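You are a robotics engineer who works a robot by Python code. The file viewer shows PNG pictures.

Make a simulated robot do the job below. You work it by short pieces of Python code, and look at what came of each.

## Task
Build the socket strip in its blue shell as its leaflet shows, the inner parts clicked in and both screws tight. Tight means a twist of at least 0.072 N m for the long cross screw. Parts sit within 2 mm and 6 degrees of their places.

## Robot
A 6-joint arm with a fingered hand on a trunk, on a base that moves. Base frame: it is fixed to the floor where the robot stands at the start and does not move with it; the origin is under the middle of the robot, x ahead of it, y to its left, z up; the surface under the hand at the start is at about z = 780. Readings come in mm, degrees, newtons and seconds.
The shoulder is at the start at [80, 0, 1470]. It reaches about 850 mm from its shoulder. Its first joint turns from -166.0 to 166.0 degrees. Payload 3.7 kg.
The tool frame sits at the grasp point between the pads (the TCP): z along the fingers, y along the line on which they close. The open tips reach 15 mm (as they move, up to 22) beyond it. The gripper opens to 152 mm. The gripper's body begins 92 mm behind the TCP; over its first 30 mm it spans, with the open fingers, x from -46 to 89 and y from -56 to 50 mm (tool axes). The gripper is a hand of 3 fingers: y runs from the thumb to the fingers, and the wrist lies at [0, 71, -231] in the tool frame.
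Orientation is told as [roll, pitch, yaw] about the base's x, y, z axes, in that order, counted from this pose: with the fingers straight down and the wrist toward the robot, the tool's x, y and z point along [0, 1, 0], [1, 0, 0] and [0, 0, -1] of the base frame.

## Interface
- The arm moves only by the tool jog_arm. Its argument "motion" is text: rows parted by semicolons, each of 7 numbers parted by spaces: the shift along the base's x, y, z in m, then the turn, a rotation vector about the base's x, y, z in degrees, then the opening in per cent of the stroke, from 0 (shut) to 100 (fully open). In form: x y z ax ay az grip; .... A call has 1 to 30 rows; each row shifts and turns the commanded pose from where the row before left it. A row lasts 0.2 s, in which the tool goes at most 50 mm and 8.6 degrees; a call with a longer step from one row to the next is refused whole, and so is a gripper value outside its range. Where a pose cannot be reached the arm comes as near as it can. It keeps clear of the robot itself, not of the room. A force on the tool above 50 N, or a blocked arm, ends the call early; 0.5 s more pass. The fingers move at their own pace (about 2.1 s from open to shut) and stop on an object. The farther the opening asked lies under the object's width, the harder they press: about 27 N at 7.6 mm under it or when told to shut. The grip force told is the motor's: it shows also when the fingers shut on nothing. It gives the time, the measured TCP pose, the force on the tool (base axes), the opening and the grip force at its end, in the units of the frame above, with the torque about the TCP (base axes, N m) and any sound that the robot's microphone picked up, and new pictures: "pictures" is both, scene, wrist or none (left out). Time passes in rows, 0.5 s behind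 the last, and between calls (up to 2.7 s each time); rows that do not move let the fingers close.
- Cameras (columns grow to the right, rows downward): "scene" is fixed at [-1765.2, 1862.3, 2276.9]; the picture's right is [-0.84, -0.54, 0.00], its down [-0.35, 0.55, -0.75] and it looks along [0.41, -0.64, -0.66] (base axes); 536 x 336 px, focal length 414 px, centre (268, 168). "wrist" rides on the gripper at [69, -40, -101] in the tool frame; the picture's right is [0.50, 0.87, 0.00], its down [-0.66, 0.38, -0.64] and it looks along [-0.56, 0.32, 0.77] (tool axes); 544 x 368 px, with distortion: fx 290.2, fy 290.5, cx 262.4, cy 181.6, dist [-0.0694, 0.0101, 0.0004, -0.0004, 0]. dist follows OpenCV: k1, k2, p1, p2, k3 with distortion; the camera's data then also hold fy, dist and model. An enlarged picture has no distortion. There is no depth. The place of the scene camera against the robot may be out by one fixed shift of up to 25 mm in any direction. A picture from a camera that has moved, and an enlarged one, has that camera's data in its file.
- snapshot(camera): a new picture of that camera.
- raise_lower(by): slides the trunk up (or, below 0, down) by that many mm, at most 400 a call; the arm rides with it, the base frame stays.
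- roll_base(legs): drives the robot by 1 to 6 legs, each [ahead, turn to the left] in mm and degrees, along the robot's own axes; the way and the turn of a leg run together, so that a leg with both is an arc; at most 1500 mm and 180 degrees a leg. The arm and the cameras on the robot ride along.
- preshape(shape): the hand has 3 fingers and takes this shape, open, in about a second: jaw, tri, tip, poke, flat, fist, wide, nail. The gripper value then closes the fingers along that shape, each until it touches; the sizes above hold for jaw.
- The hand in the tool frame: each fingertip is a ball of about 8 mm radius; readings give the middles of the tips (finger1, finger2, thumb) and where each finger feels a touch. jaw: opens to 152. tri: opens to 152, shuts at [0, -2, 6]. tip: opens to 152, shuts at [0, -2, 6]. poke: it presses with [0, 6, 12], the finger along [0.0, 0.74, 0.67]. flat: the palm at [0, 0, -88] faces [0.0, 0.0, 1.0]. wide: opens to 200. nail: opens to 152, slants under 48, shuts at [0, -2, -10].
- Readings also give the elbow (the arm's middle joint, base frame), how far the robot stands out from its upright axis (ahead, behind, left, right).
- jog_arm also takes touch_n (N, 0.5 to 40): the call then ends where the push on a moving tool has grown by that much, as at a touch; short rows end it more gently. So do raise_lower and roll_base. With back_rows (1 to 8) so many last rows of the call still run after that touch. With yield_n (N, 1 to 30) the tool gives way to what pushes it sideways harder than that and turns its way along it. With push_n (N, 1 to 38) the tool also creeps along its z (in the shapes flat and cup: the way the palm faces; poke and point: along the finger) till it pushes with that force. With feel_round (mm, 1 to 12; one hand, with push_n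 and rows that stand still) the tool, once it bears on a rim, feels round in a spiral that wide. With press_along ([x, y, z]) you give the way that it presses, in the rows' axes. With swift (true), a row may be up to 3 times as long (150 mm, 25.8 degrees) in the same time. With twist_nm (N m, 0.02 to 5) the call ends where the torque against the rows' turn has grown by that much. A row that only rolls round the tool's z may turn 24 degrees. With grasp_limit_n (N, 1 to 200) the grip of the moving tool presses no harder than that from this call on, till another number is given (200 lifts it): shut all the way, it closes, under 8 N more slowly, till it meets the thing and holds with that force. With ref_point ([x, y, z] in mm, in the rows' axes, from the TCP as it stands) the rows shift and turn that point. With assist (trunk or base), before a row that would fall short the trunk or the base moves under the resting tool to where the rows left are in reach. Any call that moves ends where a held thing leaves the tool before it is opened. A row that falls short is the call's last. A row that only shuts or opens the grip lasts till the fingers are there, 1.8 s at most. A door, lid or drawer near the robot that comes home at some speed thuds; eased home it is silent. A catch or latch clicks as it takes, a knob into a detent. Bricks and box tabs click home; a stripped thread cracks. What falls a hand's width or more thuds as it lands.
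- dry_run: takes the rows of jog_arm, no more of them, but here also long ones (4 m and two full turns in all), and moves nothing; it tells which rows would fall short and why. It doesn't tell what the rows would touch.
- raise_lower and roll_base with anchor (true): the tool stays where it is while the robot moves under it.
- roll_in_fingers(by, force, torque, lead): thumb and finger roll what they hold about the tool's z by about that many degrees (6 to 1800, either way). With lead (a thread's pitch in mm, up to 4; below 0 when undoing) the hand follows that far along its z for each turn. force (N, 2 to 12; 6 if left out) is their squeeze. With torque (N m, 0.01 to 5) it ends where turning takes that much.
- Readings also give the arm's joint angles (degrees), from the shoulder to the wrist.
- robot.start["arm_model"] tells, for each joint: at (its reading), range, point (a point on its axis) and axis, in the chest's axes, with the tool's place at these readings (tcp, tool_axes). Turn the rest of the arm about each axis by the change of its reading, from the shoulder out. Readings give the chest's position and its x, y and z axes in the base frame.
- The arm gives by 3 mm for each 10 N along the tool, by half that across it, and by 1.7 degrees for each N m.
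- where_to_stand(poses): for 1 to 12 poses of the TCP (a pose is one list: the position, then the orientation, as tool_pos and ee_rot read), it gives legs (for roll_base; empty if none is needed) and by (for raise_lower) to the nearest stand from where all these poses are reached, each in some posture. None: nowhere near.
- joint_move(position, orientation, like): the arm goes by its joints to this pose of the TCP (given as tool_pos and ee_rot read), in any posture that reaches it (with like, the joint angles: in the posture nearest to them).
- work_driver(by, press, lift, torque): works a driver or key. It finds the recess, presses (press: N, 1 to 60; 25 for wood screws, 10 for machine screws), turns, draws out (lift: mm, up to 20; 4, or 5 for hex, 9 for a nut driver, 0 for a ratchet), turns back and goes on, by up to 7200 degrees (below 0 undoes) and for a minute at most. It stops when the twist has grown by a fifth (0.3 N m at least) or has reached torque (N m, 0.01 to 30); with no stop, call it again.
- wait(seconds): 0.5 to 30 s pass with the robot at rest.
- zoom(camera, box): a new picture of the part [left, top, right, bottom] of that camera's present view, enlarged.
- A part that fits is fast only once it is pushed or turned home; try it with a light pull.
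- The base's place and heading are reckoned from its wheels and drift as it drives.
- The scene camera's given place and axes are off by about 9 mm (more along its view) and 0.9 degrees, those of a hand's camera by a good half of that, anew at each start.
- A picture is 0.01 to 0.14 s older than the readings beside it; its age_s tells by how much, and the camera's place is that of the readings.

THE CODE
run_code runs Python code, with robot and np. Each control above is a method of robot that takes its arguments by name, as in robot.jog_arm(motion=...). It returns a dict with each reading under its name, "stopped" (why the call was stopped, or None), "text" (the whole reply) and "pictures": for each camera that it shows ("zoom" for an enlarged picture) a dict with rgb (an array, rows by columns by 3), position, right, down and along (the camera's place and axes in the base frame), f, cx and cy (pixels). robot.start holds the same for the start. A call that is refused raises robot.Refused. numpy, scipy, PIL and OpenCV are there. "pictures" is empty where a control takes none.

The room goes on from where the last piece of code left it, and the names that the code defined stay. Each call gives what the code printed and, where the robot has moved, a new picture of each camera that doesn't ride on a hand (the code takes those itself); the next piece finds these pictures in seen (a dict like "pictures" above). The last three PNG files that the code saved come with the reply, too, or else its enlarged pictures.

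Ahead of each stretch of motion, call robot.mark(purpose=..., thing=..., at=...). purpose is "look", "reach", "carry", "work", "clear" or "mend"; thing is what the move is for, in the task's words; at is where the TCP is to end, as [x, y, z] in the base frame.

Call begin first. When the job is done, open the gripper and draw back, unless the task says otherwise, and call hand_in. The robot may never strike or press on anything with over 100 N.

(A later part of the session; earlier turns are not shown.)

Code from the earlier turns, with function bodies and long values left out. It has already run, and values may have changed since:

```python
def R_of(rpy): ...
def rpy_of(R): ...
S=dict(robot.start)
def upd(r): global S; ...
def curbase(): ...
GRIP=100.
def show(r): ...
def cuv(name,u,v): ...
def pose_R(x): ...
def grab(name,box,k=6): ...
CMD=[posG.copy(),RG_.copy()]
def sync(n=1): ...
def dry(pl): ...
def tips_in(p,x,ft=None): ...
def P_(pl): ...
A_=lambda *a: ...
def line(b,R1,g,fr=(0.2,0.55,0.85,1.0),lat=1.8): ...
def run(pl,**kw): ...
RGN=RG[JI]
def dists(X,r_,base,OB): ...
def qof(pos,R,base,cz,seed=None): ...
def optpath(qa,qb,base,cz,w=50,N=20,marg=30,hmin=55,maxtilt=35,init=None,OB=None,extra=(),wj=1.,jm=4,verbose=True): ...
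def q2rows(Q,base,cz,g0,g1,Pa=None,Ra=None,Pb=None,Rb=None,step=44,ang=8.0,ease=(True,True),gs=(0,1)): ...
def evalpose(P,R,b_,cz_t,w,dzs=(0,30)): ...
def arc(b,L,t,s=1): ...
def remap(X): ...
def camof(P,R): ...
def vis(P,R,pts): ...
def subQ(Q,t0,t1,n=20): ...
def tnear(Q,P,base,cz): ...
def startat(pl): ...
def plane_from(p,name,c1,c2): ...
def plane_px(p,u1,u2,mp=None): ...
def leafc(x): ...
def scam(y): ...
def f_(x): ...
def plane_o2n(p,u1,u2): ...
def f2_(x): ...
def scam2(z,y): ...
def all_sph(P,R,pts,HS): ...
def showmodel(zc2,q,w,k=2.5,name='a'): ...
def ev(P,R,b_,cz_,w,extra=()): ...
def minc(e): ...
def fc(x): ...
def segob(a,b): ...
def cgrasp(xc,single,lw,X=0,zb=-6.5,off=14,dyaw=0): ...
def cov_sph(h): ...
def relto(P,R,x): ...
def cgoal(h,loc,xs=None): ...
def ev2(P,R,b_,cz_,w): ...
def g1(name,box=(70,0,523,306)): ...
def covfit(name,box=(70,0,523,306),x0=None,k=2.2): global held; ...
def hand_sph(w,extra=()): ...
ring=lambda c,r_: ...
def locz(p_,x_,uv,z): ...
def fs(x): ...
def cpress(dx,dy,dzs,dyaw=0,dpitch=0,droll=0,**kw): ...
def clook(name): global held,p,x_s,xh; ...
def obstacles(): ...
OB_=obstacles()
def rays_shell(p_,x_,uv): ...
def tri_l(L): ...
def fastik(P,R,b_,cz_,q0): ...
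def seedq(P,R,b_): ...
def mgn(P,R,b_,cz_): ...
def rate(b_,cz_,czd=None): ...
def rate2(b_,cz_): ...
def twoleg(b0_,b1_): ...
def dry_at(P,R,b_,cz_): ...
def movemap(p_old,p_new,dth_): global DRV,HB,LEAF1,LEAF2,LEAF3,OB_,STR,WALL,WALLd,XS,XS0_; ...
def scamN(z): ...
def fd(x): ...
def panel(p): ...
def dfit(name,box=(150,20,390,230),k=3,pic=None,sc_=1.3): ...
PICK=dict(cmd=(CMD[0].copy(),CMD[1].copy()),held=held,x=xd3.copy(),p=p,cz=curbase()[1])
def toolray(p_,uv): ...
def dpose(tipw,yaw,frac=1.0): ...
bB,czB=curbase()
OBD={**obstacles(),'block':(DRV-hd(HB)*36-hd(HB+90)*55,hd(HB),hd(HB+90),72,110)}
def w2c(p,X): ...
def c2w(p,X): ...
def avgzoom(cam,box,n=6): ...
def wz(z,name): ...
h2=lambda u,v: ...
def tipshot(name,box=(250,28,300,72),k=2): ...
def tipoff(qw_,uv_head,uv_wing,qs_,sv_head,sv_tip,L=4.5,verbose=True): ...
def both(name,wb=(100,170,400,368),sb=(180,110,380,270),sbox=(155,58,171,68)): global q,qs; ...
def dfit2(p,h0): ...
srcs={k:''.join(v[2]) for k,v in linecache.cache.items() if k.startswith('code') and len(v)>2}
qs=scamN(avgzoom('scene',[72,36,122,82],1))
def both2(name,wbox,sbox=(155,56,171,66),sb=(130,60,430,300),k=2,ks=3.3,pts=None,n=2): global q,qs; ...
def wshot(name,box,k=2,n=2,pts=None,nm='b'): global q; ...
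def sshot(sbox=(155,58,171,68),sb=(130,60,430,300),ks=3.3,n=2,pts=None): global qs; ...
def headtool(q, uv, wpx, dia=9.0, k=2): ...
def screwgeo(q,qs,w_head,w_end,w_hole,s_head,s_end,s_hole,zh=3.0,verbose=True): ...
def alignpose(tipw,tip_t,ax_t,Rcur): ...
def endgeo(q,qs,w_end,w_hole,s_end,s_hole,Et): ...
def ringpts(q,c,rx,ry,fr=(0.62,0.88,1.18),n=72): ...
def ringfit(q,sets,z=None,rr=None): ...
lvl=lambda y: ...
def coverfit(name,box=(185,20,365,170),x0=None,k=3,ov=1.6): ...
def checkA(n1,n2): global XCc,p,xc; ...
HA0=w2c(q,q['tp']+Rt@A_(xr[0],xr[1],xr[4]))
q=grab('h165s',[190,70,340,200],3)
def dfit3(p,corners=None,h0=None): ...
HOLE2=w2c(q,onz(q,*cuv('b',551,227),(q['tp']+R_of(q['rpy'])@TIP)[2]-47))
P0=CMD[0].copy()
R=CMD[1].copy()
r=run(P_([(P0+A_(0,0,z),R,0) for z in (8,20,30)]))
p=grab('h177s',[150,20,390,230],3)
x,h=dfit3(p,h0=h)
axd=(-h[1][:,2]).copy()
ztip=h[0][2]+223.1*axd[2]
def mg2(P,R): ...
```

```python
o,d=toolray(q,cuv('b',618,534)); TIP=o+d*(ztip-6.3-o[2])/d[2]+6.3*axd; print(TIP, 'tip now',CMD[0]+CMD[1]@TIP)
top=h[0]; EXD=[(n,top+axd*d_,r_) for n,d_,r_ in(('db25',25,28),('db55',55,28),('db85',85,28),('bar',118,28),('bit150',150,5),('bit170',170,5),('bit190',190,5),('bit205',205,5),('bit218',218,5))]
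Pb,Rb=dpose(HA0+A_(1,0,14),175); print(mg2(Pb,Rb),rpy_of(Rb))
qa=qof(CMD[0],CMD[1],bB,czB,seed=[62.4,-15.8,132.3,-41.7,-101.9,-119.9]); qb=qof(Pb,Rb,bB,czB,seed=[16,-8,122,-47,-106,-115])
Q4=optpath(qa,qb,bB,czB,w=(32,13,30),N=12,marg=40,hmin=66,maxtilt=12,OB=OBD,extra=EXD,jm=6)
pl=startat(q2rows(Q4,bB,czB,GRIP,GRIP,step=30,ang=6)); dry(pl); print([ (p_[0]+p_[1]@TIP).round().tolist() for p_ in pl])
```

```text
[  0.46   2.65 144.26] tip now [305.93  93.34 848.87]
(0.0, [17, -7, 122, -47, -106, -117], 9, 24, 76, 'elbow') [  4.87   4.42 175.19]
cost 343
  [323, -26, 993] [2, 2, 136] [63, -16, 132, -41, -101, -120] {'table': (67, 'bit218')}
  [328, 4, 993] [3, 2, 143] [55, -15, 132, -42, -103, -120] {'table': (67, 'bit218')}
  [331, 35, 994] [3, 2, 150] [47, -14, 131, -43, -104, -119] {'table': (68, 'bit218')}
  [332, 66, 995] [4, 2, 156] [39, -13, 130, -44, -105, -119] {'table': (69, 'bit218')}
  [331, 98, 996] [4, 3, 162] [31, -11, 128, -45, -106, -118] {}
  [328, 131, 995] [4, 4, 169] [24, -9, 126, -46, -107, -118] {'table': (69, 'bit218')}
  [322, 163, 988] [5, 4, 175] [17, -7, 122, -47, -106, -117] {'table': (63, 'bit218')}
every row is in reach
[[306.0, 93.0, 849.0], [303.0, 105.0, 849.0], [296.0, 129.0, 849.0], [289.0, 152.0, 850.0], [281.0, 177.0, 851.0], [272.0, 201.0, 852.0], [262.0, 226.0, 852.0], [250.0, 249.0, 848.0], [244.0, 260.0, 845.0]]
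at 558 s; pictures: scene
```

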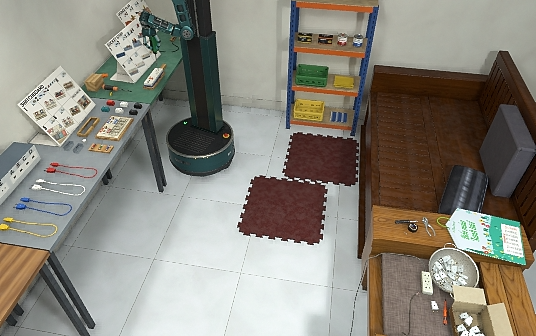

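```python
robot.mark(purpose='carry',thing='electric screwdriver to the second screw',at=(Pb-A_(0,0,14)).round(1).tolist())
r=run(pl)
p=grab('h180s',[150,20,390,230],3); x,h=dfit3(p,h0=h)
wshot('h181s',(243,38,288,74),n=3); sshot(sbox=(143,76,159,86),sb=(170,110,290,230),ks=7,n=3);
```

```text
{'stopped': None, 'time_s': 560.3, 'tool_pos': [237.1, 272.6, 987.6], 'ee_rot': [5.2, 4.3, 175.1], 'force': [-0.5, 0.3, -2.9], 'ft_torque': [0.03, 0.04, 0.02], 'grip_width': 44.3, 'grip_force': 27.2, 'joint angles': [16.7, -6.4, 0.0, 121.8, -47.0, -106.4, -117.3]}
   fingertips: [[25.0, 14.6, 3.7], [-9.3, 5.1, 1.8], [0.3, -31.4, 4.0]]
   touch: [[22.7, 11.3, 4.4], [-4.7, 2.3, 3.1], [2.7, -26.6, 3.8]]
   joints allow a turn about the tool's z of: [10.0, -50.0]
  reading-cmd vuz [ 0.32 -1.07 -0.5 ]
h180s (647, 747, 3) 4 tiles axes spread 0.0
fit [244.4, 260.8, 1068.04, -62.87, -0.15, -0.29] n 254 / 254 rms 0.04 sd [0.09, 0.12, 0.18, 0.27, 0.08, 0.08]
top [ 20.27 -15.21 -77.3 ] axis [-8.5   7.65 99.34] X [ 0.84 -0.53  0.11] tip [  1.41   1.79 143.24] world up [ -0.     0.57 100.  ]
at 560 s; pictures: scene, a.png, b.png, c.png
```

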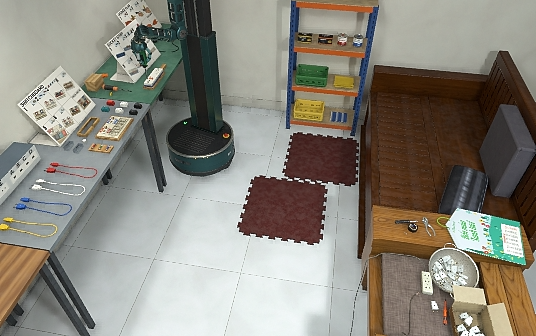

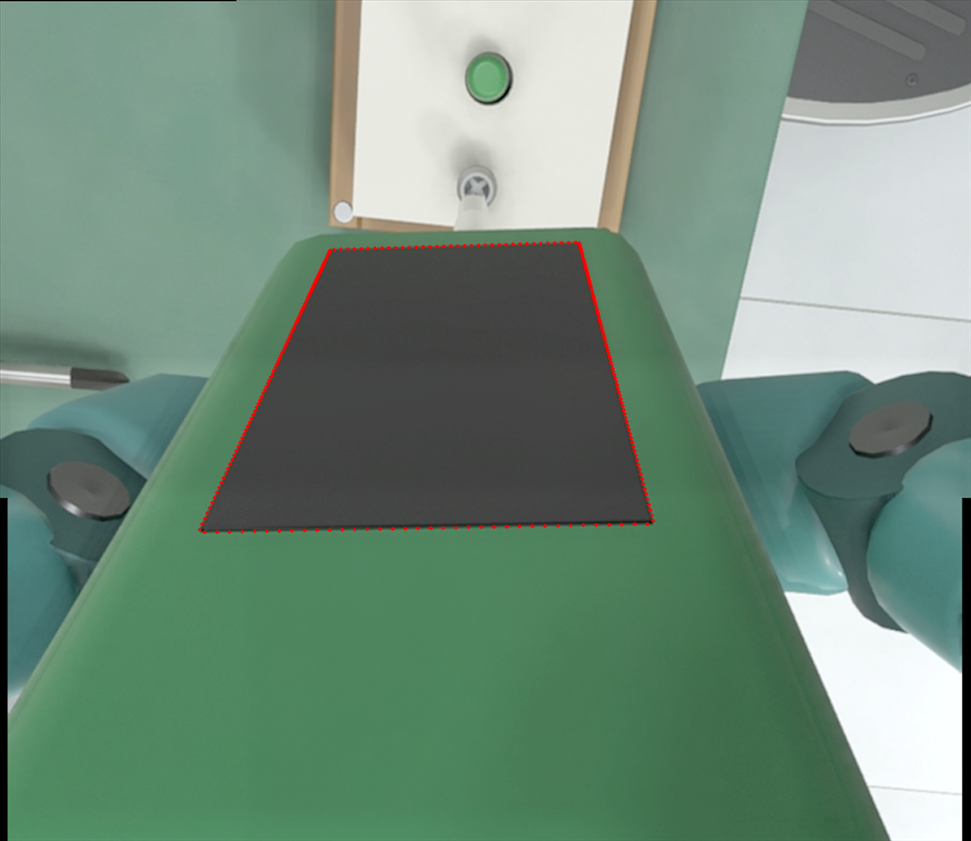

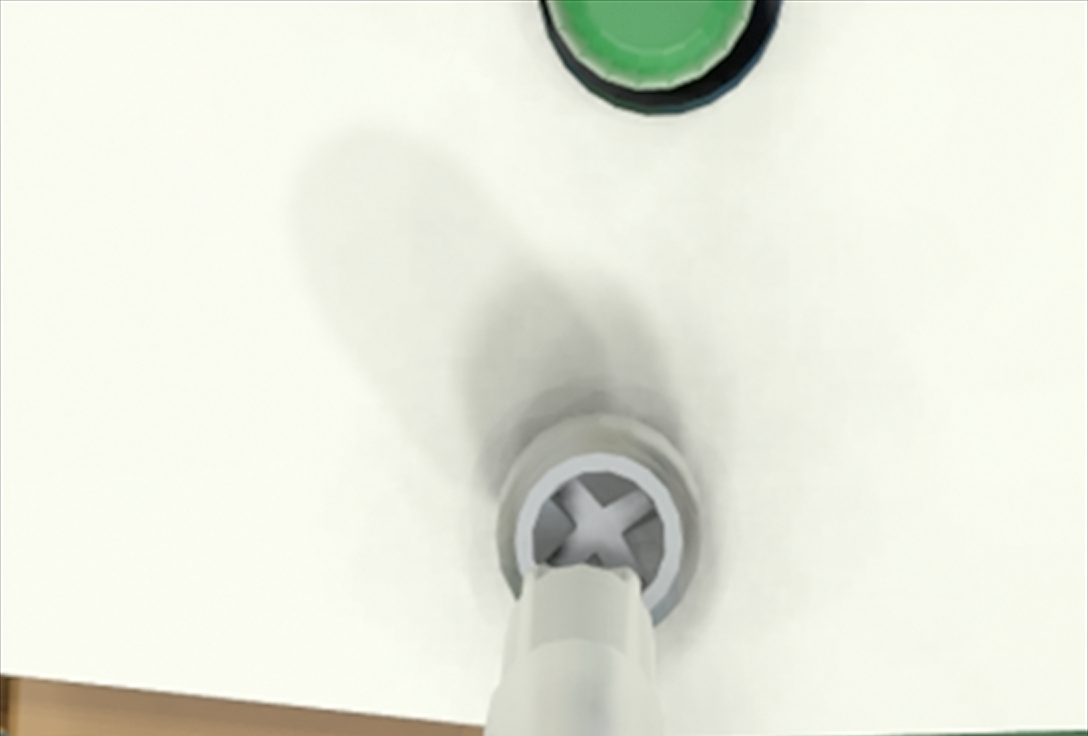

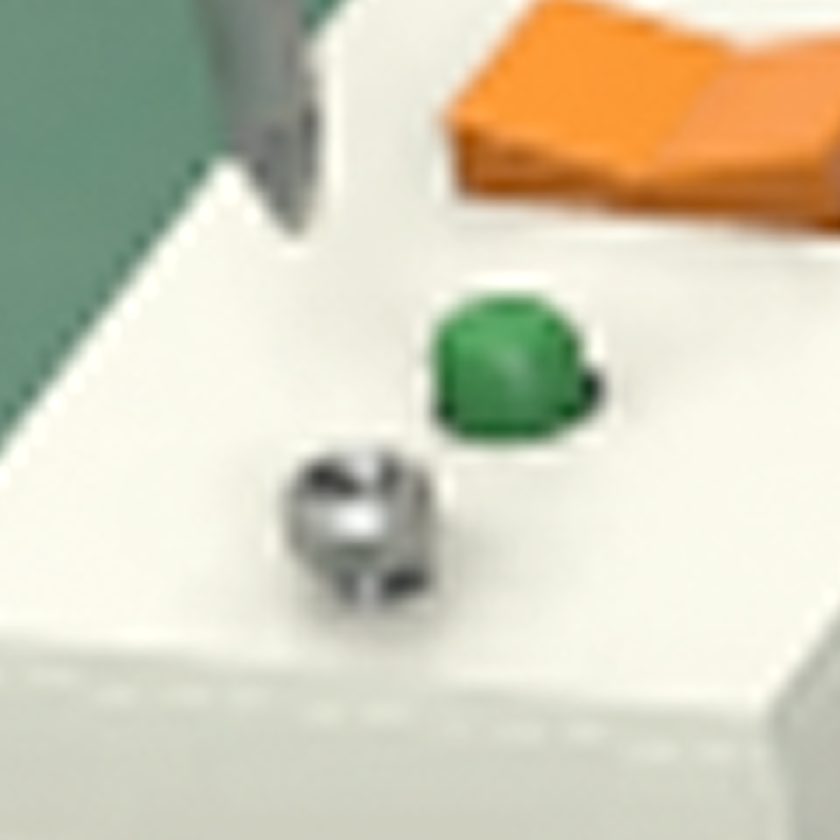

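```python
axd=(-h[1][:,2]).copy()
tt,T,X=tipoff(q,cuv('b',599,542),cuv('b',585,626),qs,cuv('c',355,480),cuv('c',295,238),L=6.3)
TIP=tt.copy(); HA1=w2c(q,X)
Pn=CMD[0]+(X-T)+A_(0,0,2.5); Rn=CMD[1].copy()
robot.mark(purpose='reach',thing='second screw with the driver',at=(Pn-A_(0,0,6)).round(1).tolist())
r=run(line(Pn,Rn,0,fr=(0.3,0.65,0.9,1.0)),touch_n=3)
wshot('h182s',(248,48,284,76),n=2); sshot(sbox=(143,76,159,86),sb=(180,130,280,230),ks=8,n=3);
```

```text
tip tool [  0.62   2.52 144.26] tip [243.83 260.29 844.91] head [242.82 260.88 829.1 ] [0.27, 0.27] head-tip [ -1.01   0.59 -15.81] off [-1.8 -4.2  2.8]
{'stopped': None, 'time_s': 561.4, 'tool_pos': [235.7, 274.8, 974.9], 'ee_rot': [4.9, 4.5, 175.1], 'force': [0.3, 0.5, -2.8], 'ft_torque': [0.07, 0.04, -0.03], 'grip_width': 44.3, 'grip_force': 26.8, 'joint angles': [16.2, -7.2, 0.0, 119.8, -46.6, -104.4, -114.4]}
   fingertips: [[25.0, 14.6, 3.7], [-9.3, 5.1, 1.8], [0.3, -31.4, 4.0]]
   touch: [[23.5, 10.3, 3.6], [-5.2, 1.8, 3.4], [3.3, -27.4, 4.0]]
   joints allow a turn about the tool's z of: [10.0, -60.0]
  reading-cmd vuz [0.56 0.57 0.11]
at 561 s; pictures: scene, b.png, c.png
```

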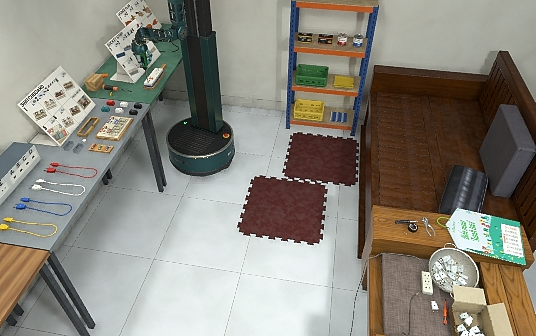

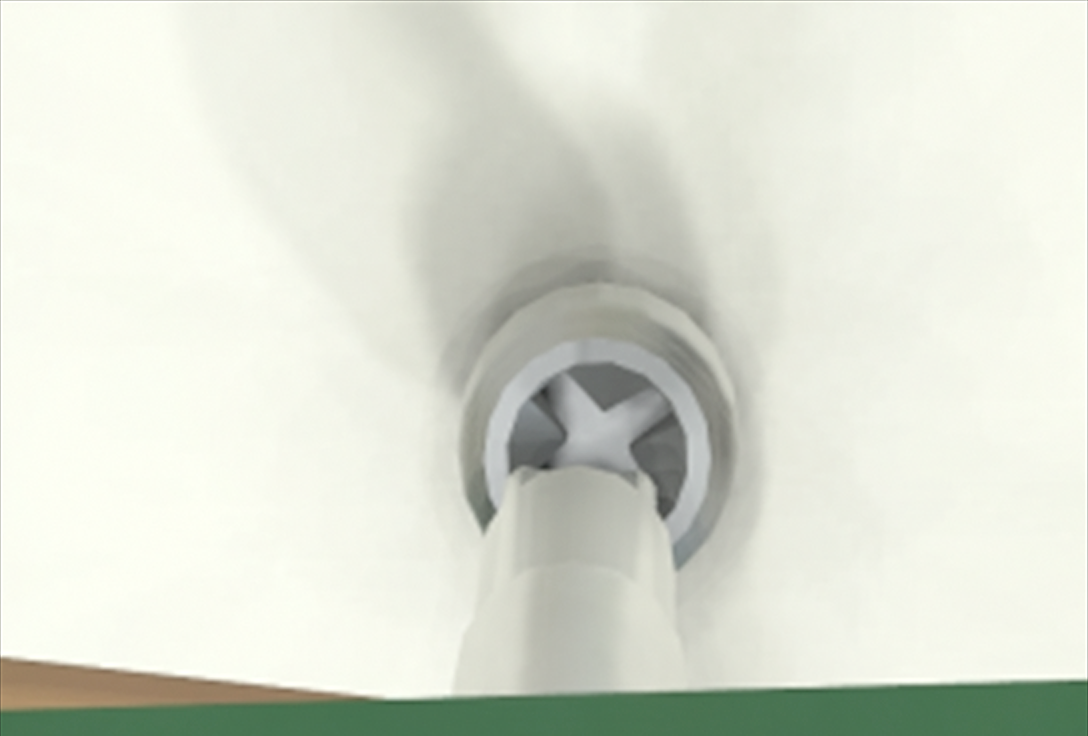

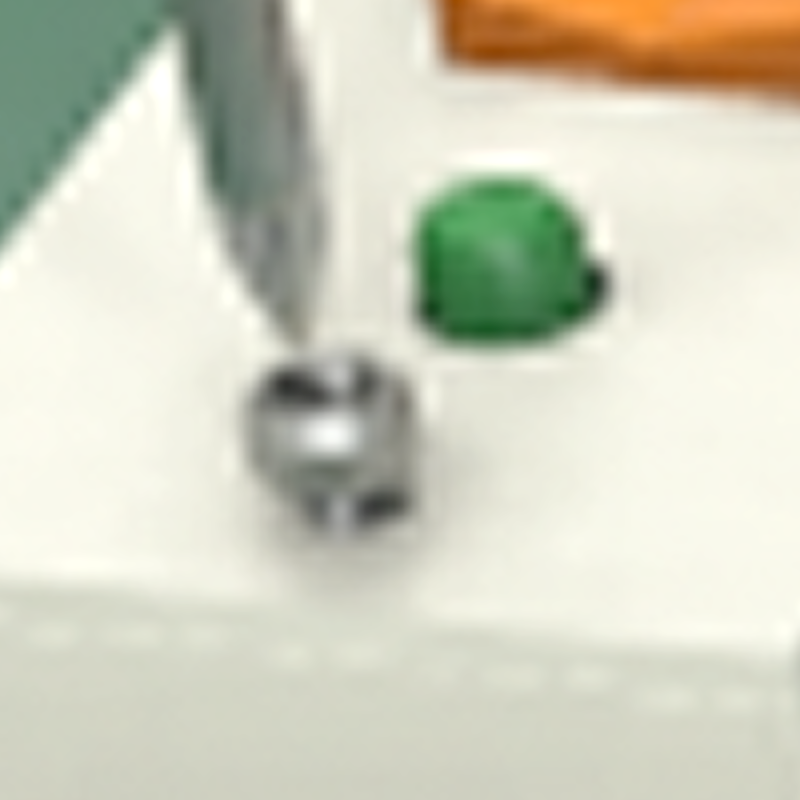

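```python
tt,T,X=tipoff(q,cuv('b',597,458),cuv('b',581,545),qs,cuv('c',326,388),cuv('c',301,345),L=6.3)
d=X-T; dd=d*A_(1,1,0); P0=CMD[0].copy(); R=CMD[1].copy()
r=run(P_([(P0+dd-A_(0,0,z),R,0) for z in (1,2.5,4,5.5,7,8.5,10)]),touch_n=2.5); print(CMD[0]-P0)
wshot('h183s',(248,48,284,76),n=1); sshot(sbox=(143,76,159,86),sb=(180,130,280,230),ks=8,n=2);
```

```text
tip tool [  0.45   2.51 144.26] tip [244.4  262.08 831.81] head [244.3  261.2  828.84] [0.08, 0.08] head-tip [-0.1  -0.88 -2.97] off [-0.7 -3.2  2.9]
{'stopped': "stopped in row 6: the force on the tool changed by as much as was asked; the commanded pose now lies on the row's line, as far along as the tool got", 'time_s': 563.1, 'tool_pos': [235.4, 273.3, 969.0], 'ee_rot': [4.9, 4.4, 175.1], 'force': [-0.1, -0.7, -3.6], 'ft_torque': [0.0, 0.02, 0.02], 'grip_width': 44.3, 'grip_force': 27.0, 'joint angles': [16.2, -7.7, 0.0, 118.9, -46.4, -103.5, -113.4]}
   fingertips: [[25.0, 14.6, 3.7], [-9.3, 5.1, 1.8], [0.3, -31.4, 4.0]]
   touch: [[23.7, 9.9, 3.7], [-4.8, 2.3, 2.9], [2.8, -26.3, 3.6]]
   joints allow a turn about the tool's z of: [20.0, -60.0]
   stopped in row 6: the force on the tool changed by as much as was asked; the commanded pose now lies on the row's line, as far along as the tool got
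  reading-cmd vuz [0.14 0.07 4.21]
[-0.36 -0.74 -5.5 ]
at 563 s; pictures: scene, b.png, c.png
```

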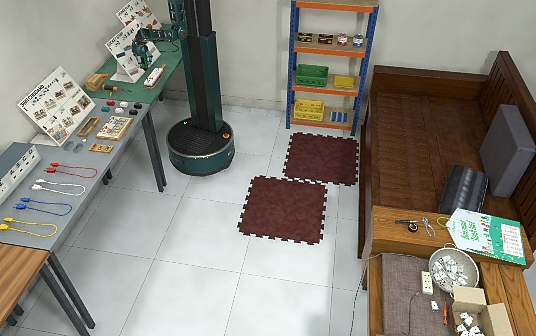

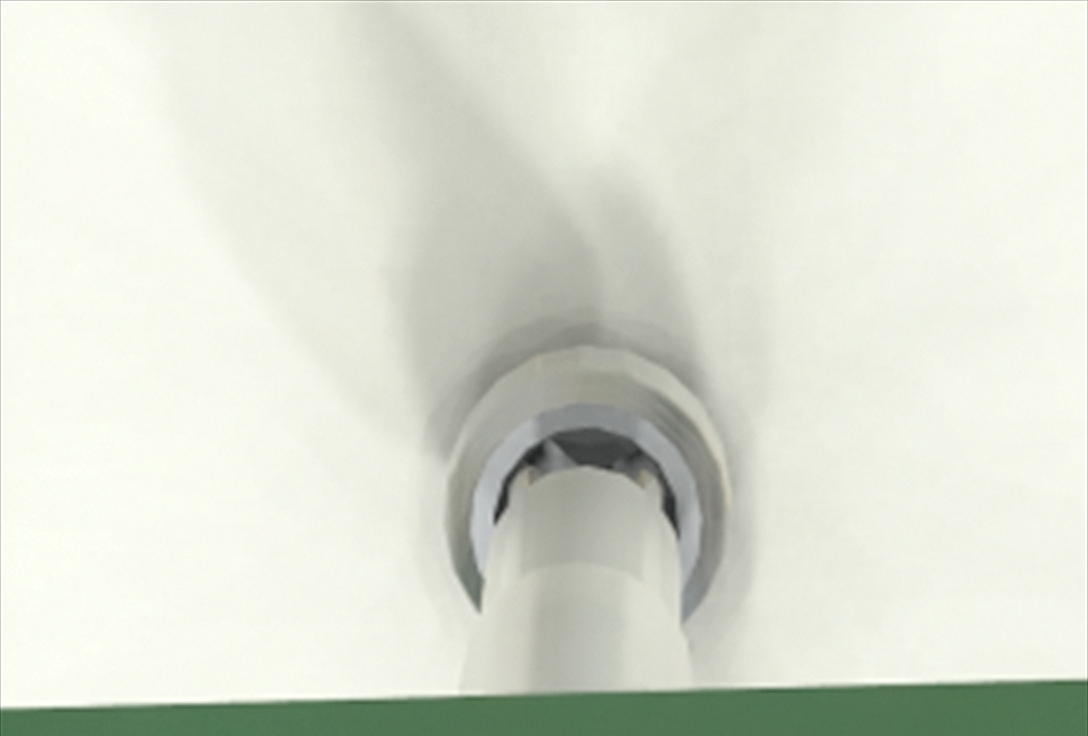

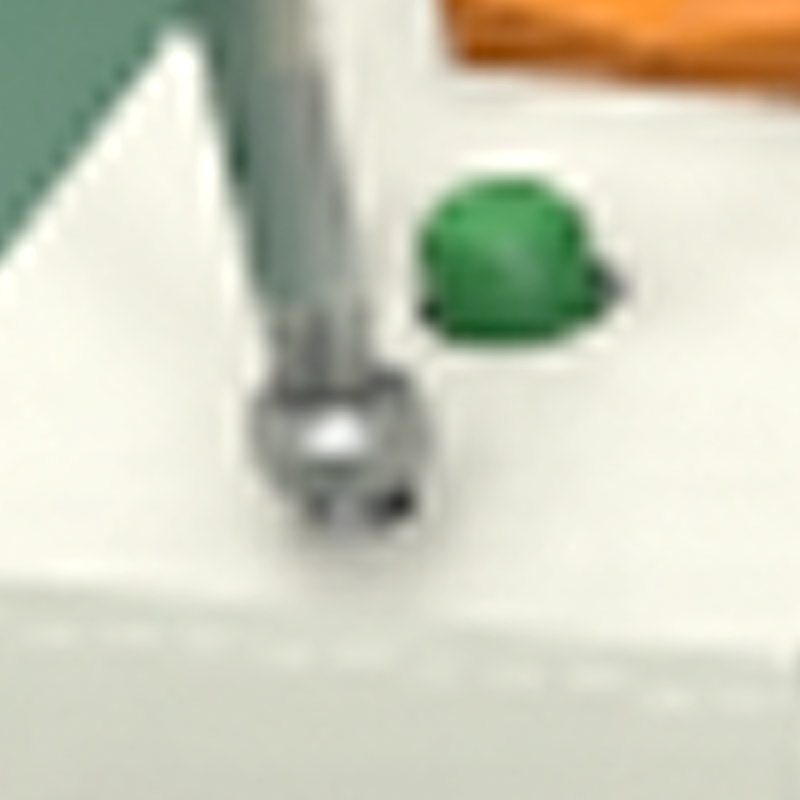

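```python
P0=CMD[0].copy(); R=CMD[1].copy()
robot.mark(purpose='work',thing='second screw',at=(P0-A_(0,0,3.5)).round(1).tolist())
still=lambda n:'; '.join(['0 0 0 0 0 0 0']*n)
log=[]; hits=0
for i in range(8):
    r=upd(robot.jog_arm(motion=still(13 if i==0 else 2),push_n=13,press_along=[0,0,-1]))
    extra=[l for l in r['text'].split('\n') if any(w_ in l for w_ in('sound','heard','click','crack','stopped'))]
    log.append((r['time_s'],r['tool_pos'],r['force'],r.get('mean force'),r['ft_torque'],extra))
    if r['ft_torque'][2]>=0.09: hits+=1
    if hits>=2 or r['stopped'] or extra: break
robot.mark(purpose='clear',thing='second screw',at=(P0+A_(0,0,15)).round(1).tolist())
r=upd(robot.jog_arm(motion='0 0 0.008 0 0 0 0; 0 0 0.009 0 0 0 0; 0 0 0.004 0 0 0 0')); show(r); sync()
for l in log: print(l)
p=grab('h184s',[150,20,390,230],3); x,h=dfit3(p,h0=h)
wshot('h185s',(243,38,288,74),n=3); sshot(sbox=(143,76,159,86),sb=(170,110,290,230),ks=7,n=3);
```

```text
{'stopped': None, 'time_s': 573.5, 'tool_pos': [235.0, 271.2, 980.4], 'ee_rot': [5.0, 4.6, 175.0], 'force': [-0.5, -0.4, -2.5], 'ft_torque': [0.07, 0.0, -0.02], 'grip_width': 44.0, 'grip_force': 26.5, 'joint angles': [16.2, -7.2, 0.0, 121.0, -46.8, -105.2, -115.4]}
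   fingertips: [[25.0, 14.6, 3.7], [-7.8, 3.1, 0.7], [0.3, -31.4, 4.0]]
   touch: [[23.2, 9.9, 3.9], [-2.7, 2.2, 2.5], [3.1, -27.7, 3.5]]
   joints allow a turn about the tool's z of: [10.0, -50.0]
(566.2, [236.1, 273.0, 964.9], [-1.3, 1.1, 6.8], [-0.65, 0.41, 7.86], [-0.07, 0.01, 0.03], [])
(567.5, [235.9, 273.7, 964.9], [0.3, 0.5, 11.0], [-0.65, 0.34, 9.06], [-0.1, 0.03, 0.03], [])
(568.8, [233.8, 273.5, 964.6], [0.0, 0.3, 3.6], [-0.46, 0.57, 10.59], [-0.03, 0.03, -0.03], [])
(569.9, [234.3, 274.0, 964.8], [-0.1, -0.5, 10.0], [-0.14, 0.43, 10.16], [-0.09, -0.03, 0.04], [])
(571.1, [236.5, 273.5, 964.1], [-0.6, 0.7, 8.4], [0.17, 0.19, 10.1], [-0.12, -0.06, 0.17], [])
(572.3, [236.3, 272.6, 963.3], [-0.2, 0.8, 8.8], [0.18, 0.36, 8.67], [-0.13, -0.1, 0.26], [])
h184s (647, 747, 3) 4 tiles axes spread 0.0
Traceback (most recent call last):
  File "code361", line 7, in dfit3
    return dfit2(p,intool(p,x))
  File "code326", line 2, in dfit2
    x=from_tool(p,h0); x=U(efit(p,DRIVER,x,rads=(12,7,4,3,2.5))); overlay(p,[(DRIVER,x)],'a',1.3); h_=intool(p,x)
                           ~~~~^^^^^^^^^^^^^^^^^^^^^^^^^^^^^^^^
  File "code43", line 59, in efit
    v=visible(p,M,x,others);R=pose_R(x);uv,nn=normals(p,M['P'][v]@R.T+x[:3],M['T'][v]@R.T)
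  File "code43", line 34, in visible
    R=pose_R(x);o=R.T@(p['position']-x[:3]);v=~hits(o,M['P'],M['occ']);Q=M['P']@R.T+x[:3]
                                               ~~~~^^^^^^^^^^^^^^^^^^^
TypeError: 'int' object is not callable
at 574 s; pictures: scene, 2216_zoom.png, 2217_zoom.png, 2218_zoom.png
```

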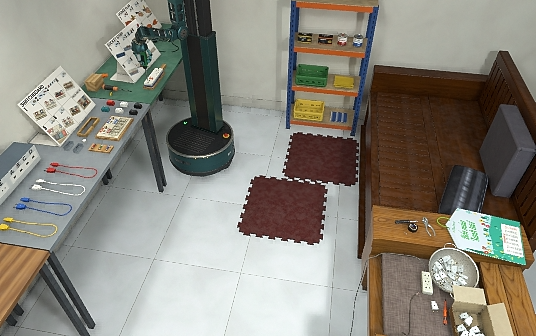

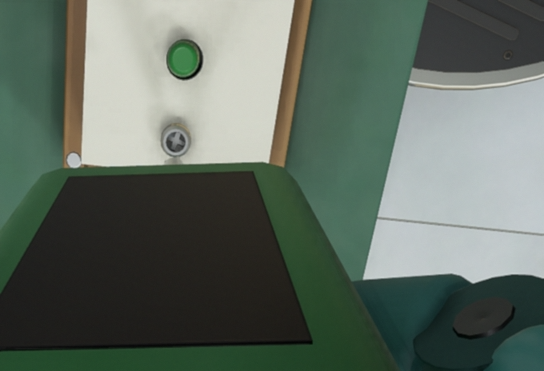

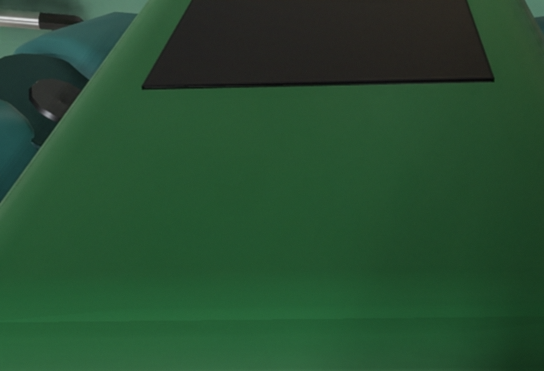

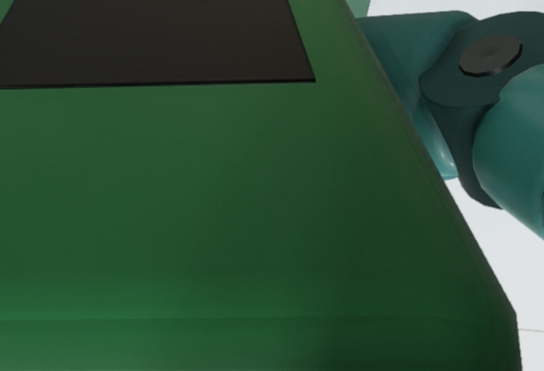

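```python
import ast
for k,s in srcs.items():
    try: tree=ast.parse(s)
    except Exception: continue
    for nd in tree.body:
        if isinstance(nd,ast.FunctionDef) and nd.name=='hits': code_=ast.get_source_segment(s,nd); print(k)
exec(code_)
x,h=dfit3(p,h0=h); print(tips_in(p,x,np.array(S['fingertips'])))
wshot('h185s',(243,42,288,76),n=3); sshot(sbox=(143,76,159,86),sb=(170,110,290,230),ks=7,n=3);
```

```text
code43
fit [244.38, 253.08, 1062.13, -62.77, 0.43, 2.02] n 254 / 254 rms 0.07 sd [0.09, 0.11, 0.19, 0.25, 0.08, 0.07]
top [ 24.34 -17.42 -77.36] axis [-11.74   9.36  98.87] X [ 0.84 -0.53  0.15] tip [ -1.72   3.36 142.13] world up [ 0.95 -3.48 99.93]
[[ -4.2 -26.1 -83.1]
 [-26.1   1.2 -82.9]
 [ -0.6  26.  -81.9]]
at 574 s; pictures: a.png, b.png, c.png
```

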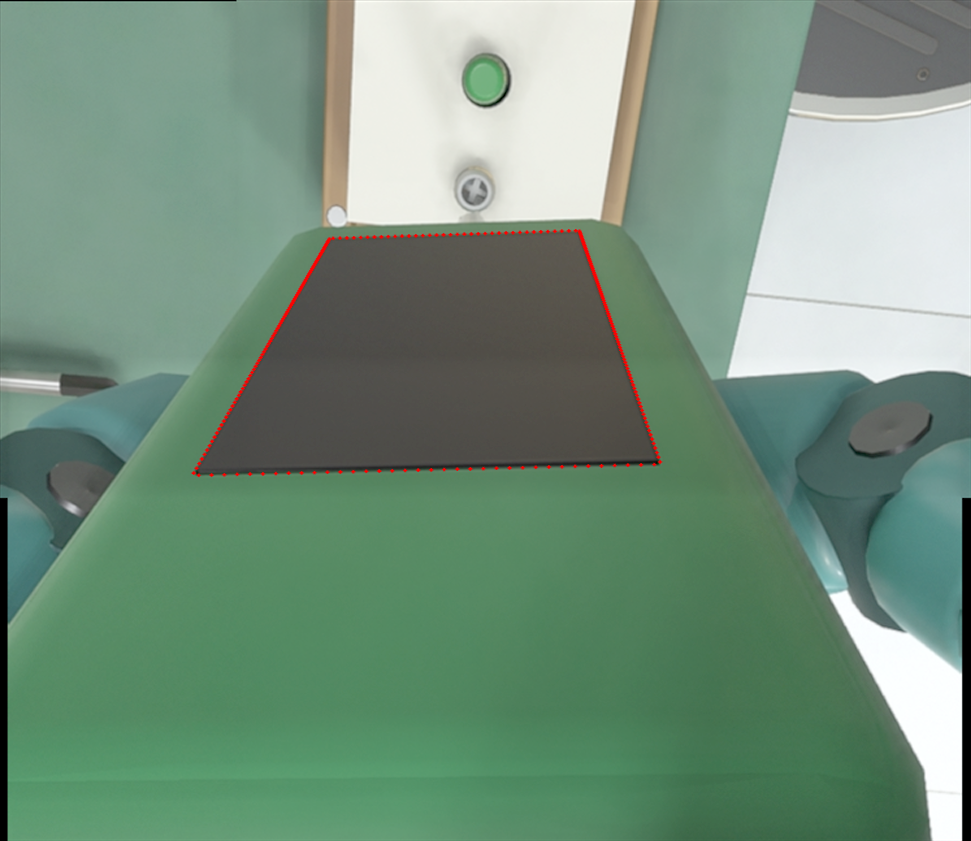

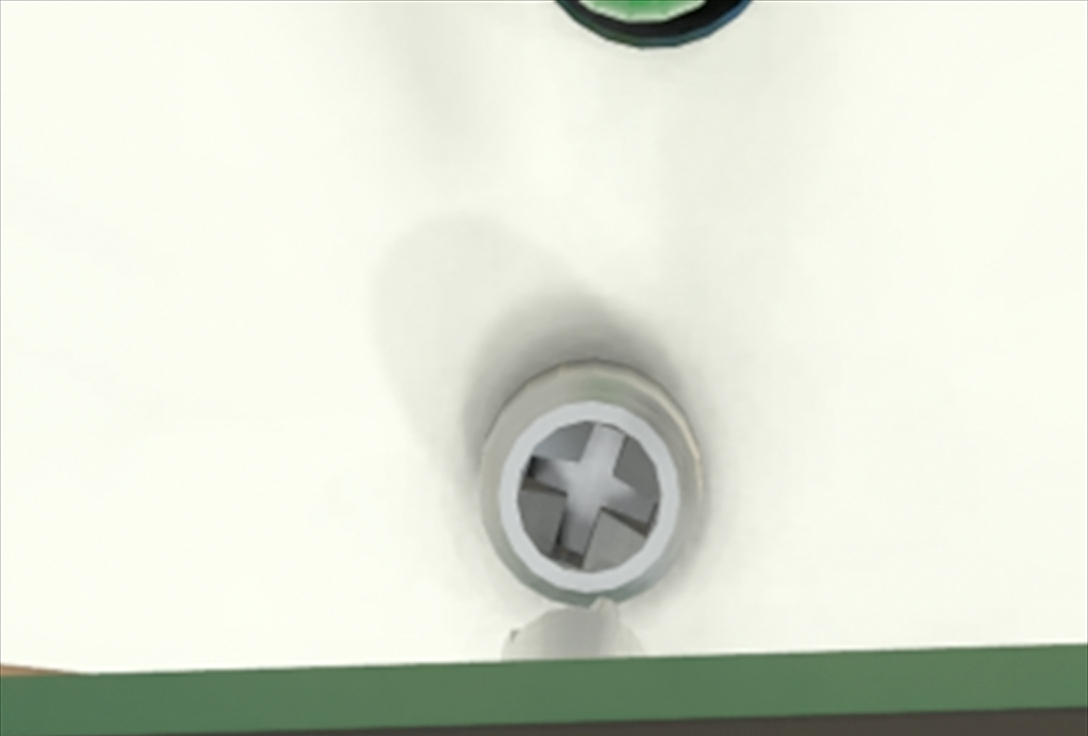

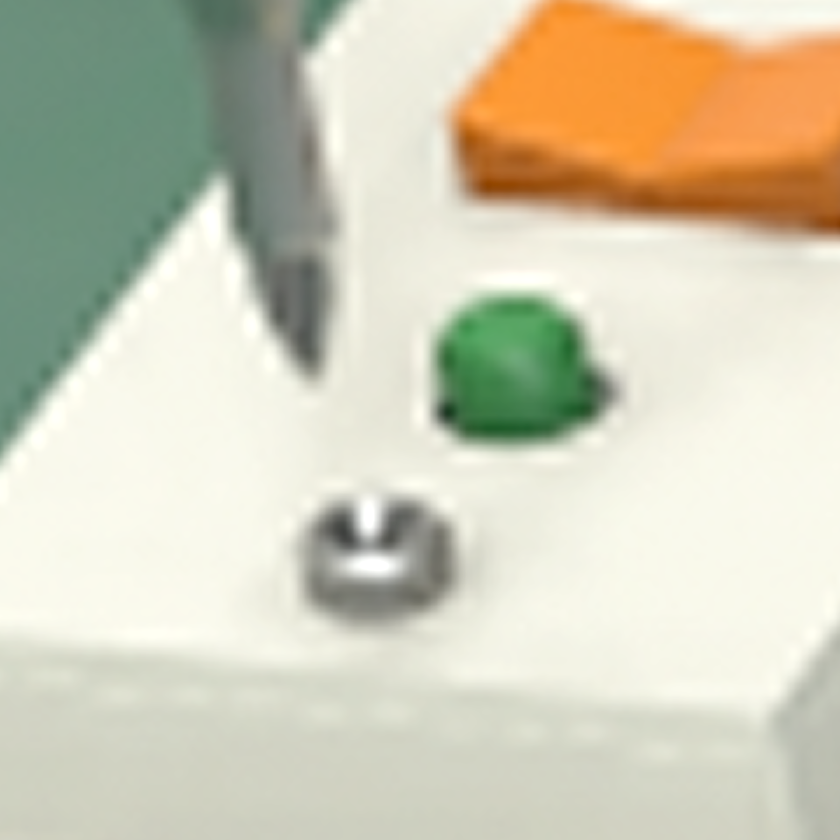

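```python
axd=(-h[1][:,2]).copy(); ztip=h[0][2]+223.1*axd[2]
o,d=toolray(q,cuv('b',577,675)); TIP=o+d*(ztip-6.3-o[2])/d[2]+6.3*axd; print(TIP, h[0]+222*axd)
top=h[0]; EXD=[(n,top+axd*d_,r_) for n,d_,r_ in(('db25',25,28),('db55',55,28),('db85',85,28),('bar',118,28),('bit150',150,5),('bit170',170,5),('bit190',190,5),('bit205',205,5),('bit218',218,5))]
print(curbase(),PICK['x'][:4])
for zz in (55,70,85):
  for yaw in (170,175,180):
    P,R=dpose(HOLE2+A_(0,0,zz),yaw); print(zz,yaw,P.round(1),rpy_of(R).round(1),ev(P,R,bB,1473,60,EXD))
```

```text
[ -2.66   3.99 143.14] [ -1.72   3.36 142.13]
((np.float64(102.41955999999999), np.float64(-17.90624), np.float64(93.97948185617773)), np.float64(1474.5)) [ 563.82  427.95 1009.76  -69.8 ]
55 170 [ 556.2  448.1 1050.6] [  6.8   5.4 170.3] ([45, 59, 27, -44, -70, -114], 0.0, {'wall': (34, 'thm')})
55 175 [ 554.9  447.4 1050.6] [  6.8   5.4 175.3] ([45, 54, 37, -41, -70, -122], 0.0, {'wall': (34, 'thm')})
55 180 [ 553.6  446.7 1050.6] [   6.8    5.4 -179.7] ([46, 51, 44, -39, -70, -129], 0.0, {'wall': (34, 'thm')})
70 170 [ 556.2  448.1 1065.6] [  6.8   5.4 170.3] ([45, 57, 33, -43, -74, -117], 0.0, {'wall': (34, 'thm')})
70 175 [ 554.9  447.4 1065.6] [  6.8   5.4 175.3] ([45, 54, 42, -41, -73, -124], 0.0, {'wall': (34, 'thm')})
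70 180 [ 553.6  446.7 1065.6] [   6.8    5.4 -179.7] ([46, 51, 48, -38, -72, -131], 0.0, {'wall': (34, 'thm')})
85 170 [ 556.2  448.1 1080.6] [  6.8   5.4 170.3] ([45, 57, 38, -42, -76, -120], 0.0, {'wall': (34, 'thm')})
85 175 [ 554.9  447.4 1080.6] [  6.8   5.4 175.3] ([45, 54, 45, -40, -76, -127], 0.0, {'wall': (34, 'thm')})
85 180 [ 553.6  446.7 1080.6] [   6.8    5.4 -179.7] ([46, 51, 51, -38, -75, -133], 0.0, {'wall': (34, 'thm')})
at 574 s; pictures: none, as the robot has not moved
```

```python
Ph,Rh=dpose(HOLE2+A_(0,0,55),173)
Pa=CMD[0]+A_(0,0,12); Ra=CMD[1].copy()
qa=qof(Pa,Ra,bB,czB,seed=[16.2,-7.2,122,-46.8,-107,-117]); qb=qof(Ph,Rh,bB,czB,seed=[45,56,33,-42,-70,-119]); print(qa.round(),qb.round())
Q5=optpath(qa,qb,bB,czB,w=(32,11,31),N=16,marg=40,hmin=85,maxtilt=14,OB=OBD,extra=EXD,jm=5)
pl=P_(q2rows(Q5,bB,czB,GRIP,GRIP,step=34,ang=6,ease=(False,True))); t=dry(pl); TP=np.array([p_[0]+p_[1]@TIP for p_ in pl]); print(TP.round().tolist())
```

```text
[  16.   -7.  123.  -47. -107. -117.] [  45.   56.   33.  -43.  -70. -118.]
cost 1014
  [320, 162, 993] [5, 5, 175] [16, -7, 123, -47, -107, -117] {'table': (69, 'bit218')}
  [354, 172, 1016] [6, 6, 173] [20, 0, 121, -50, -109, -123] {}
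  [401, 183, 1021] [7, 7, 172] [24, 7, 112, -50, -106, -125] {}
  [452, 193, 1022] [9, 8, 171] [29, 15, 102, -49, -102, -126] {}
  [505, 200, 1023] [10, 8, 171] [33, 23, 89, -48, -97, -126] {}
  [555, 205, 1025] [10, 7, 171] [36, 31, 76, -47, -92, -124] {}
  [603, 207, 1030] [10, 7, 172] [39, 39, 62, -45, -85, -123] {}
  [646, 207, 1039] [9, 6, 172] [42, 47, 48, -44, -78, -121] {'block': (43, 'bit218')}
  [684, 203, 1051] [7, 5, 173] [45, 56, 33, -43, -70, -118] {'wall': (37, 'thm')}
every row is in reach
[[242.0, 261.0, 838.0], [242.0, 261.0, 850.0], [264.0, 274.0, 871.0], [292.0, 291.0, 878.0], [320.0, 308.0, 880.0], [347.0, 324.0, 881.0], [375.0, 339.0, 881.0], [403.0, 354.0, 882.0], [432.0, 369.0, 883.0], [461.0, 383.0, 886.0], [490.0, 397.0, 889.0], [519.0, 411.0, 895.0], [548.0, 425.0, 903.0], [563.0, 432.0, 908.0]]
at 574 s; pictures: scene
```

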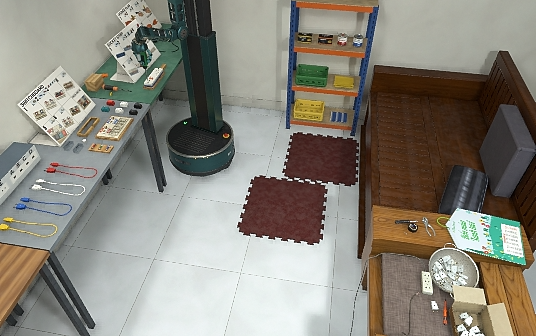

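```python
robot.mark(purpose='carry',thing='electric screwdriver back to its block',at=(Ph-A_(0,0,121)).round(1).tolist())
r=run(pl)
p=grab('h186s',[150,20,390,230],3); x,h=dfit3(p,h0=h)
wshot('h187s',(243,36,288,78),n=3); sshot(sbox=(88,58,108,80),sb=(0,0,536,336),ks=2,n=2);
```

```text
{'stopped': None, 'time_s': 576.7, 'tool_pos': [554.0, 449.1, 1050.0], 'ee_rot': [6.6, 4.9, 173.3], 'force': [-0.8, 0.0, -2.2], 'ft_torque': [0.04, 0.06, 0.02], 'grip_width': 43.8, 'grip_force': 27.1, 'joint angles': [45.0, 56.9, 0.0, 31.2, -42.5, -69.5, -117.9]}
   fingertips: [[25.0, 14.6, 3.7], [-7.5, 4.3, 0.7], [0.3, -31.4, 4.0]]
   touch: [[22.9, 10.1, 4.0], [-2.8, 2.3, 2.3], [2.9, -27.3, 3.6]]
   joints allow a turn about the tool's z of: [0.0, -40.0]
  reading-cmd vuz [-0.8   1.83 -0.59]
h186s (647, 747, 3) 4 tiles axes spread 0.0
fit [563.56, 433.0, 1126.48, -64.77, -0.12, 1.0] n 213 / 254 rms 0.28 sd [0.14, 0.17, 0.77, 0.52, 0.09, 0.15]
top [ 24.52 -17.44 -70.59] axis [-12.85   9.99  98.67] X [ 0.84 -0.52  0.16] tip [ -4.01   4.73 148.45] world up [ 0.94 -1.49 99.98]
at 577 s; pictures: scene, a.png, b.png, c.png
```

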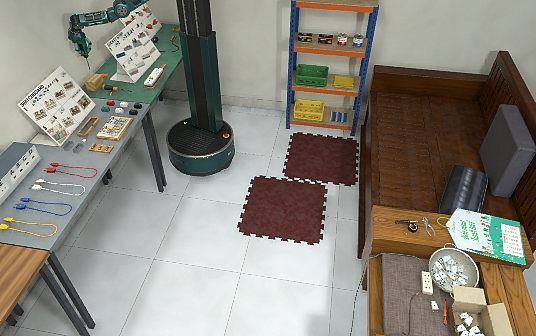

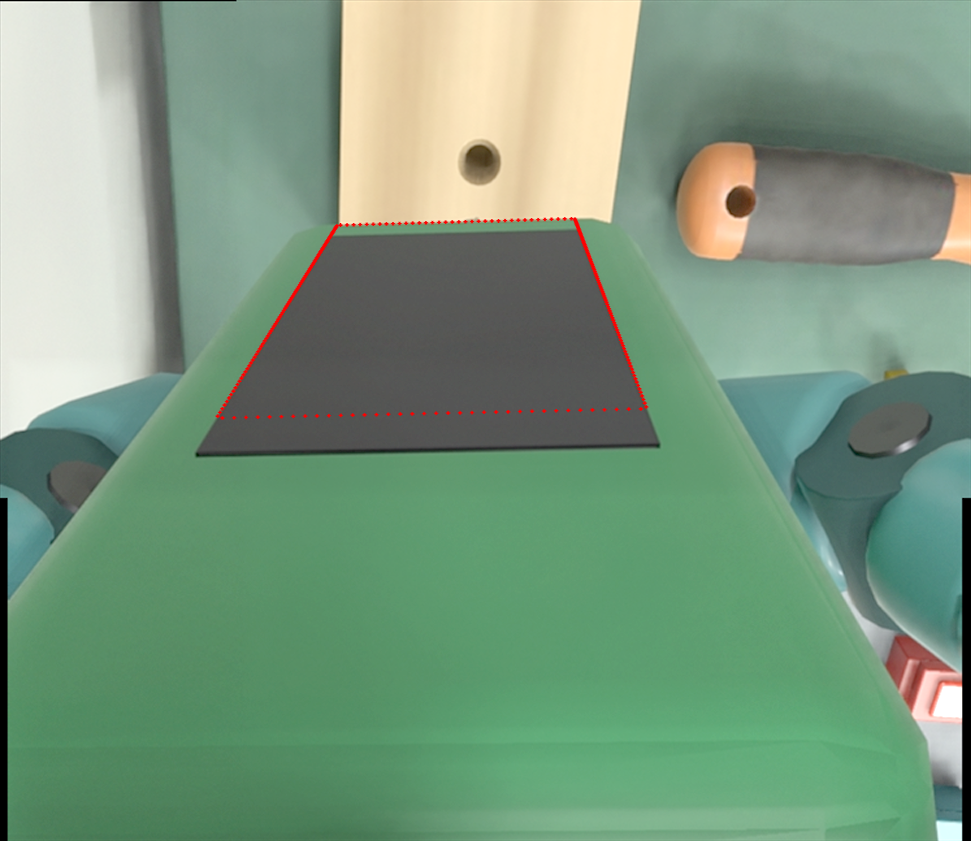

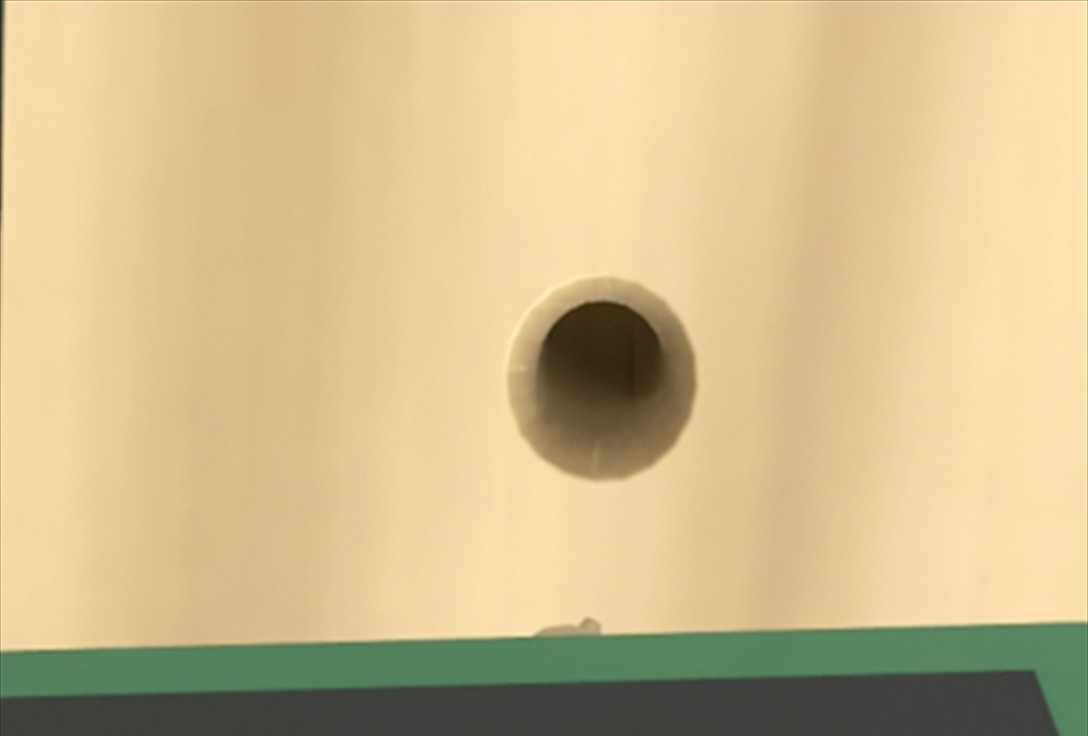

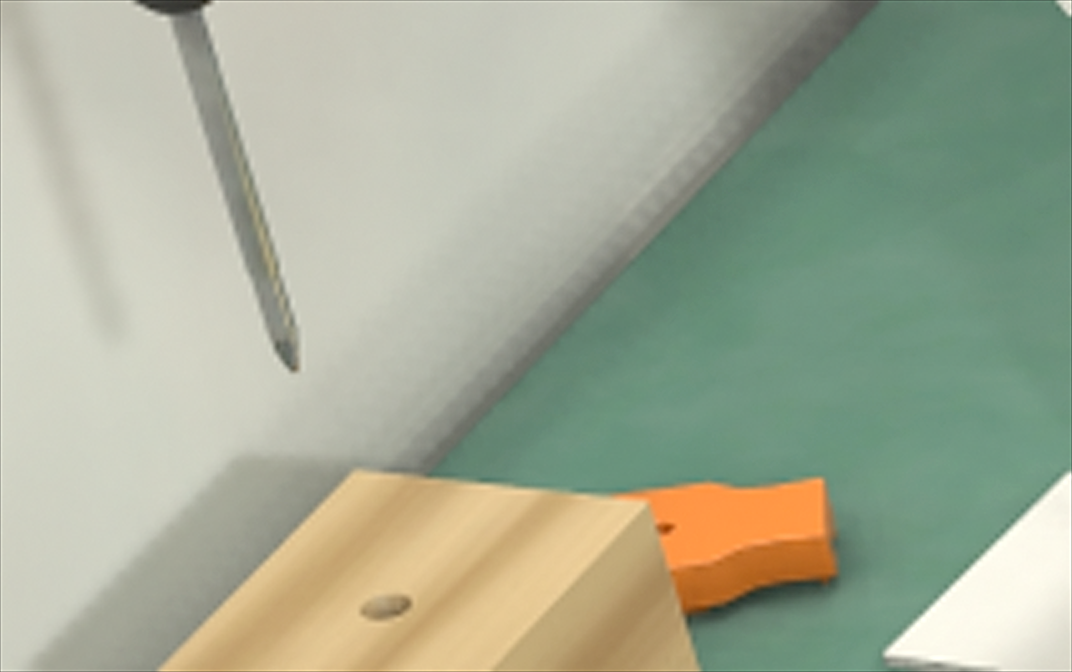

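```python
x,h=dfit3(p,[cuv('a',*c) for c in((332,237),(579,230),(659,446),(196,456))]); axd=(-h[1][:,2]).copy(); TIP=A_(0,0,h[0][2]+223.1*axd[2])
tt,T,X=tipoff(q,cuv('b',602,378),cuv('b',569,683),qs,cuv('c',386,607),cuv('c',295,373),L=6.3); TIP=tt.copy()
Ph,Rh=alignpose(CMD[0]+CMD[1]@TIP+(X-T)*A_(1,1,0),TIP,R_of(p['rpy']).T@(-pose_R(x)[:,2]),R_of(p['rpy']))
Rh=Rh@R_of(p['rpy']).T@CMD[1]; Ph=CMD[0]+CMD[1]@TIP+(X-T)*A_(1,1,0)-Rh@TIP
print(Ph-CMD[0],rpy_of(Rh),rpy_of(CMD[1])); dry(P_([(Ph,Rh,0)])); print(ev(Ph,Rh,bB,1474,60,EXD))
```

```text
fit [563.21, 433.74, 1131.61, -64.63, -0.16, -0.03] n 249 / 254 rms 1.04 sd [0.12, 0.12, 0.23, 0.27, 0.12, 0.09]
top [ 24.41 -17.47 -75.8 ] axis [-11.31   9.1   98.94] X [ 0.84 -0.53  0.14] tip [ -0.69   2.73 143.85] world up [  0.23   0.16 100.  ]
tip tool [ -4.44   4.96 144.94] tip [561.04 437.19 907.91] head [561.43 432.61 848.8 ] [0.15, 0.15] head-tip [  0.39  -4.58 -59.1 ] off [-3.8 -5.5  0.2]
[ 0.06 -4.82  0.01] [  6.66   5.49 173.31] [  6.77   5.37 173.32]
every row is in reach
([46, 54, 38, -42, -71, -120], 0.0, {'wall': (36, 'thm')})
at 577 s; pictures: scene, a.png
```

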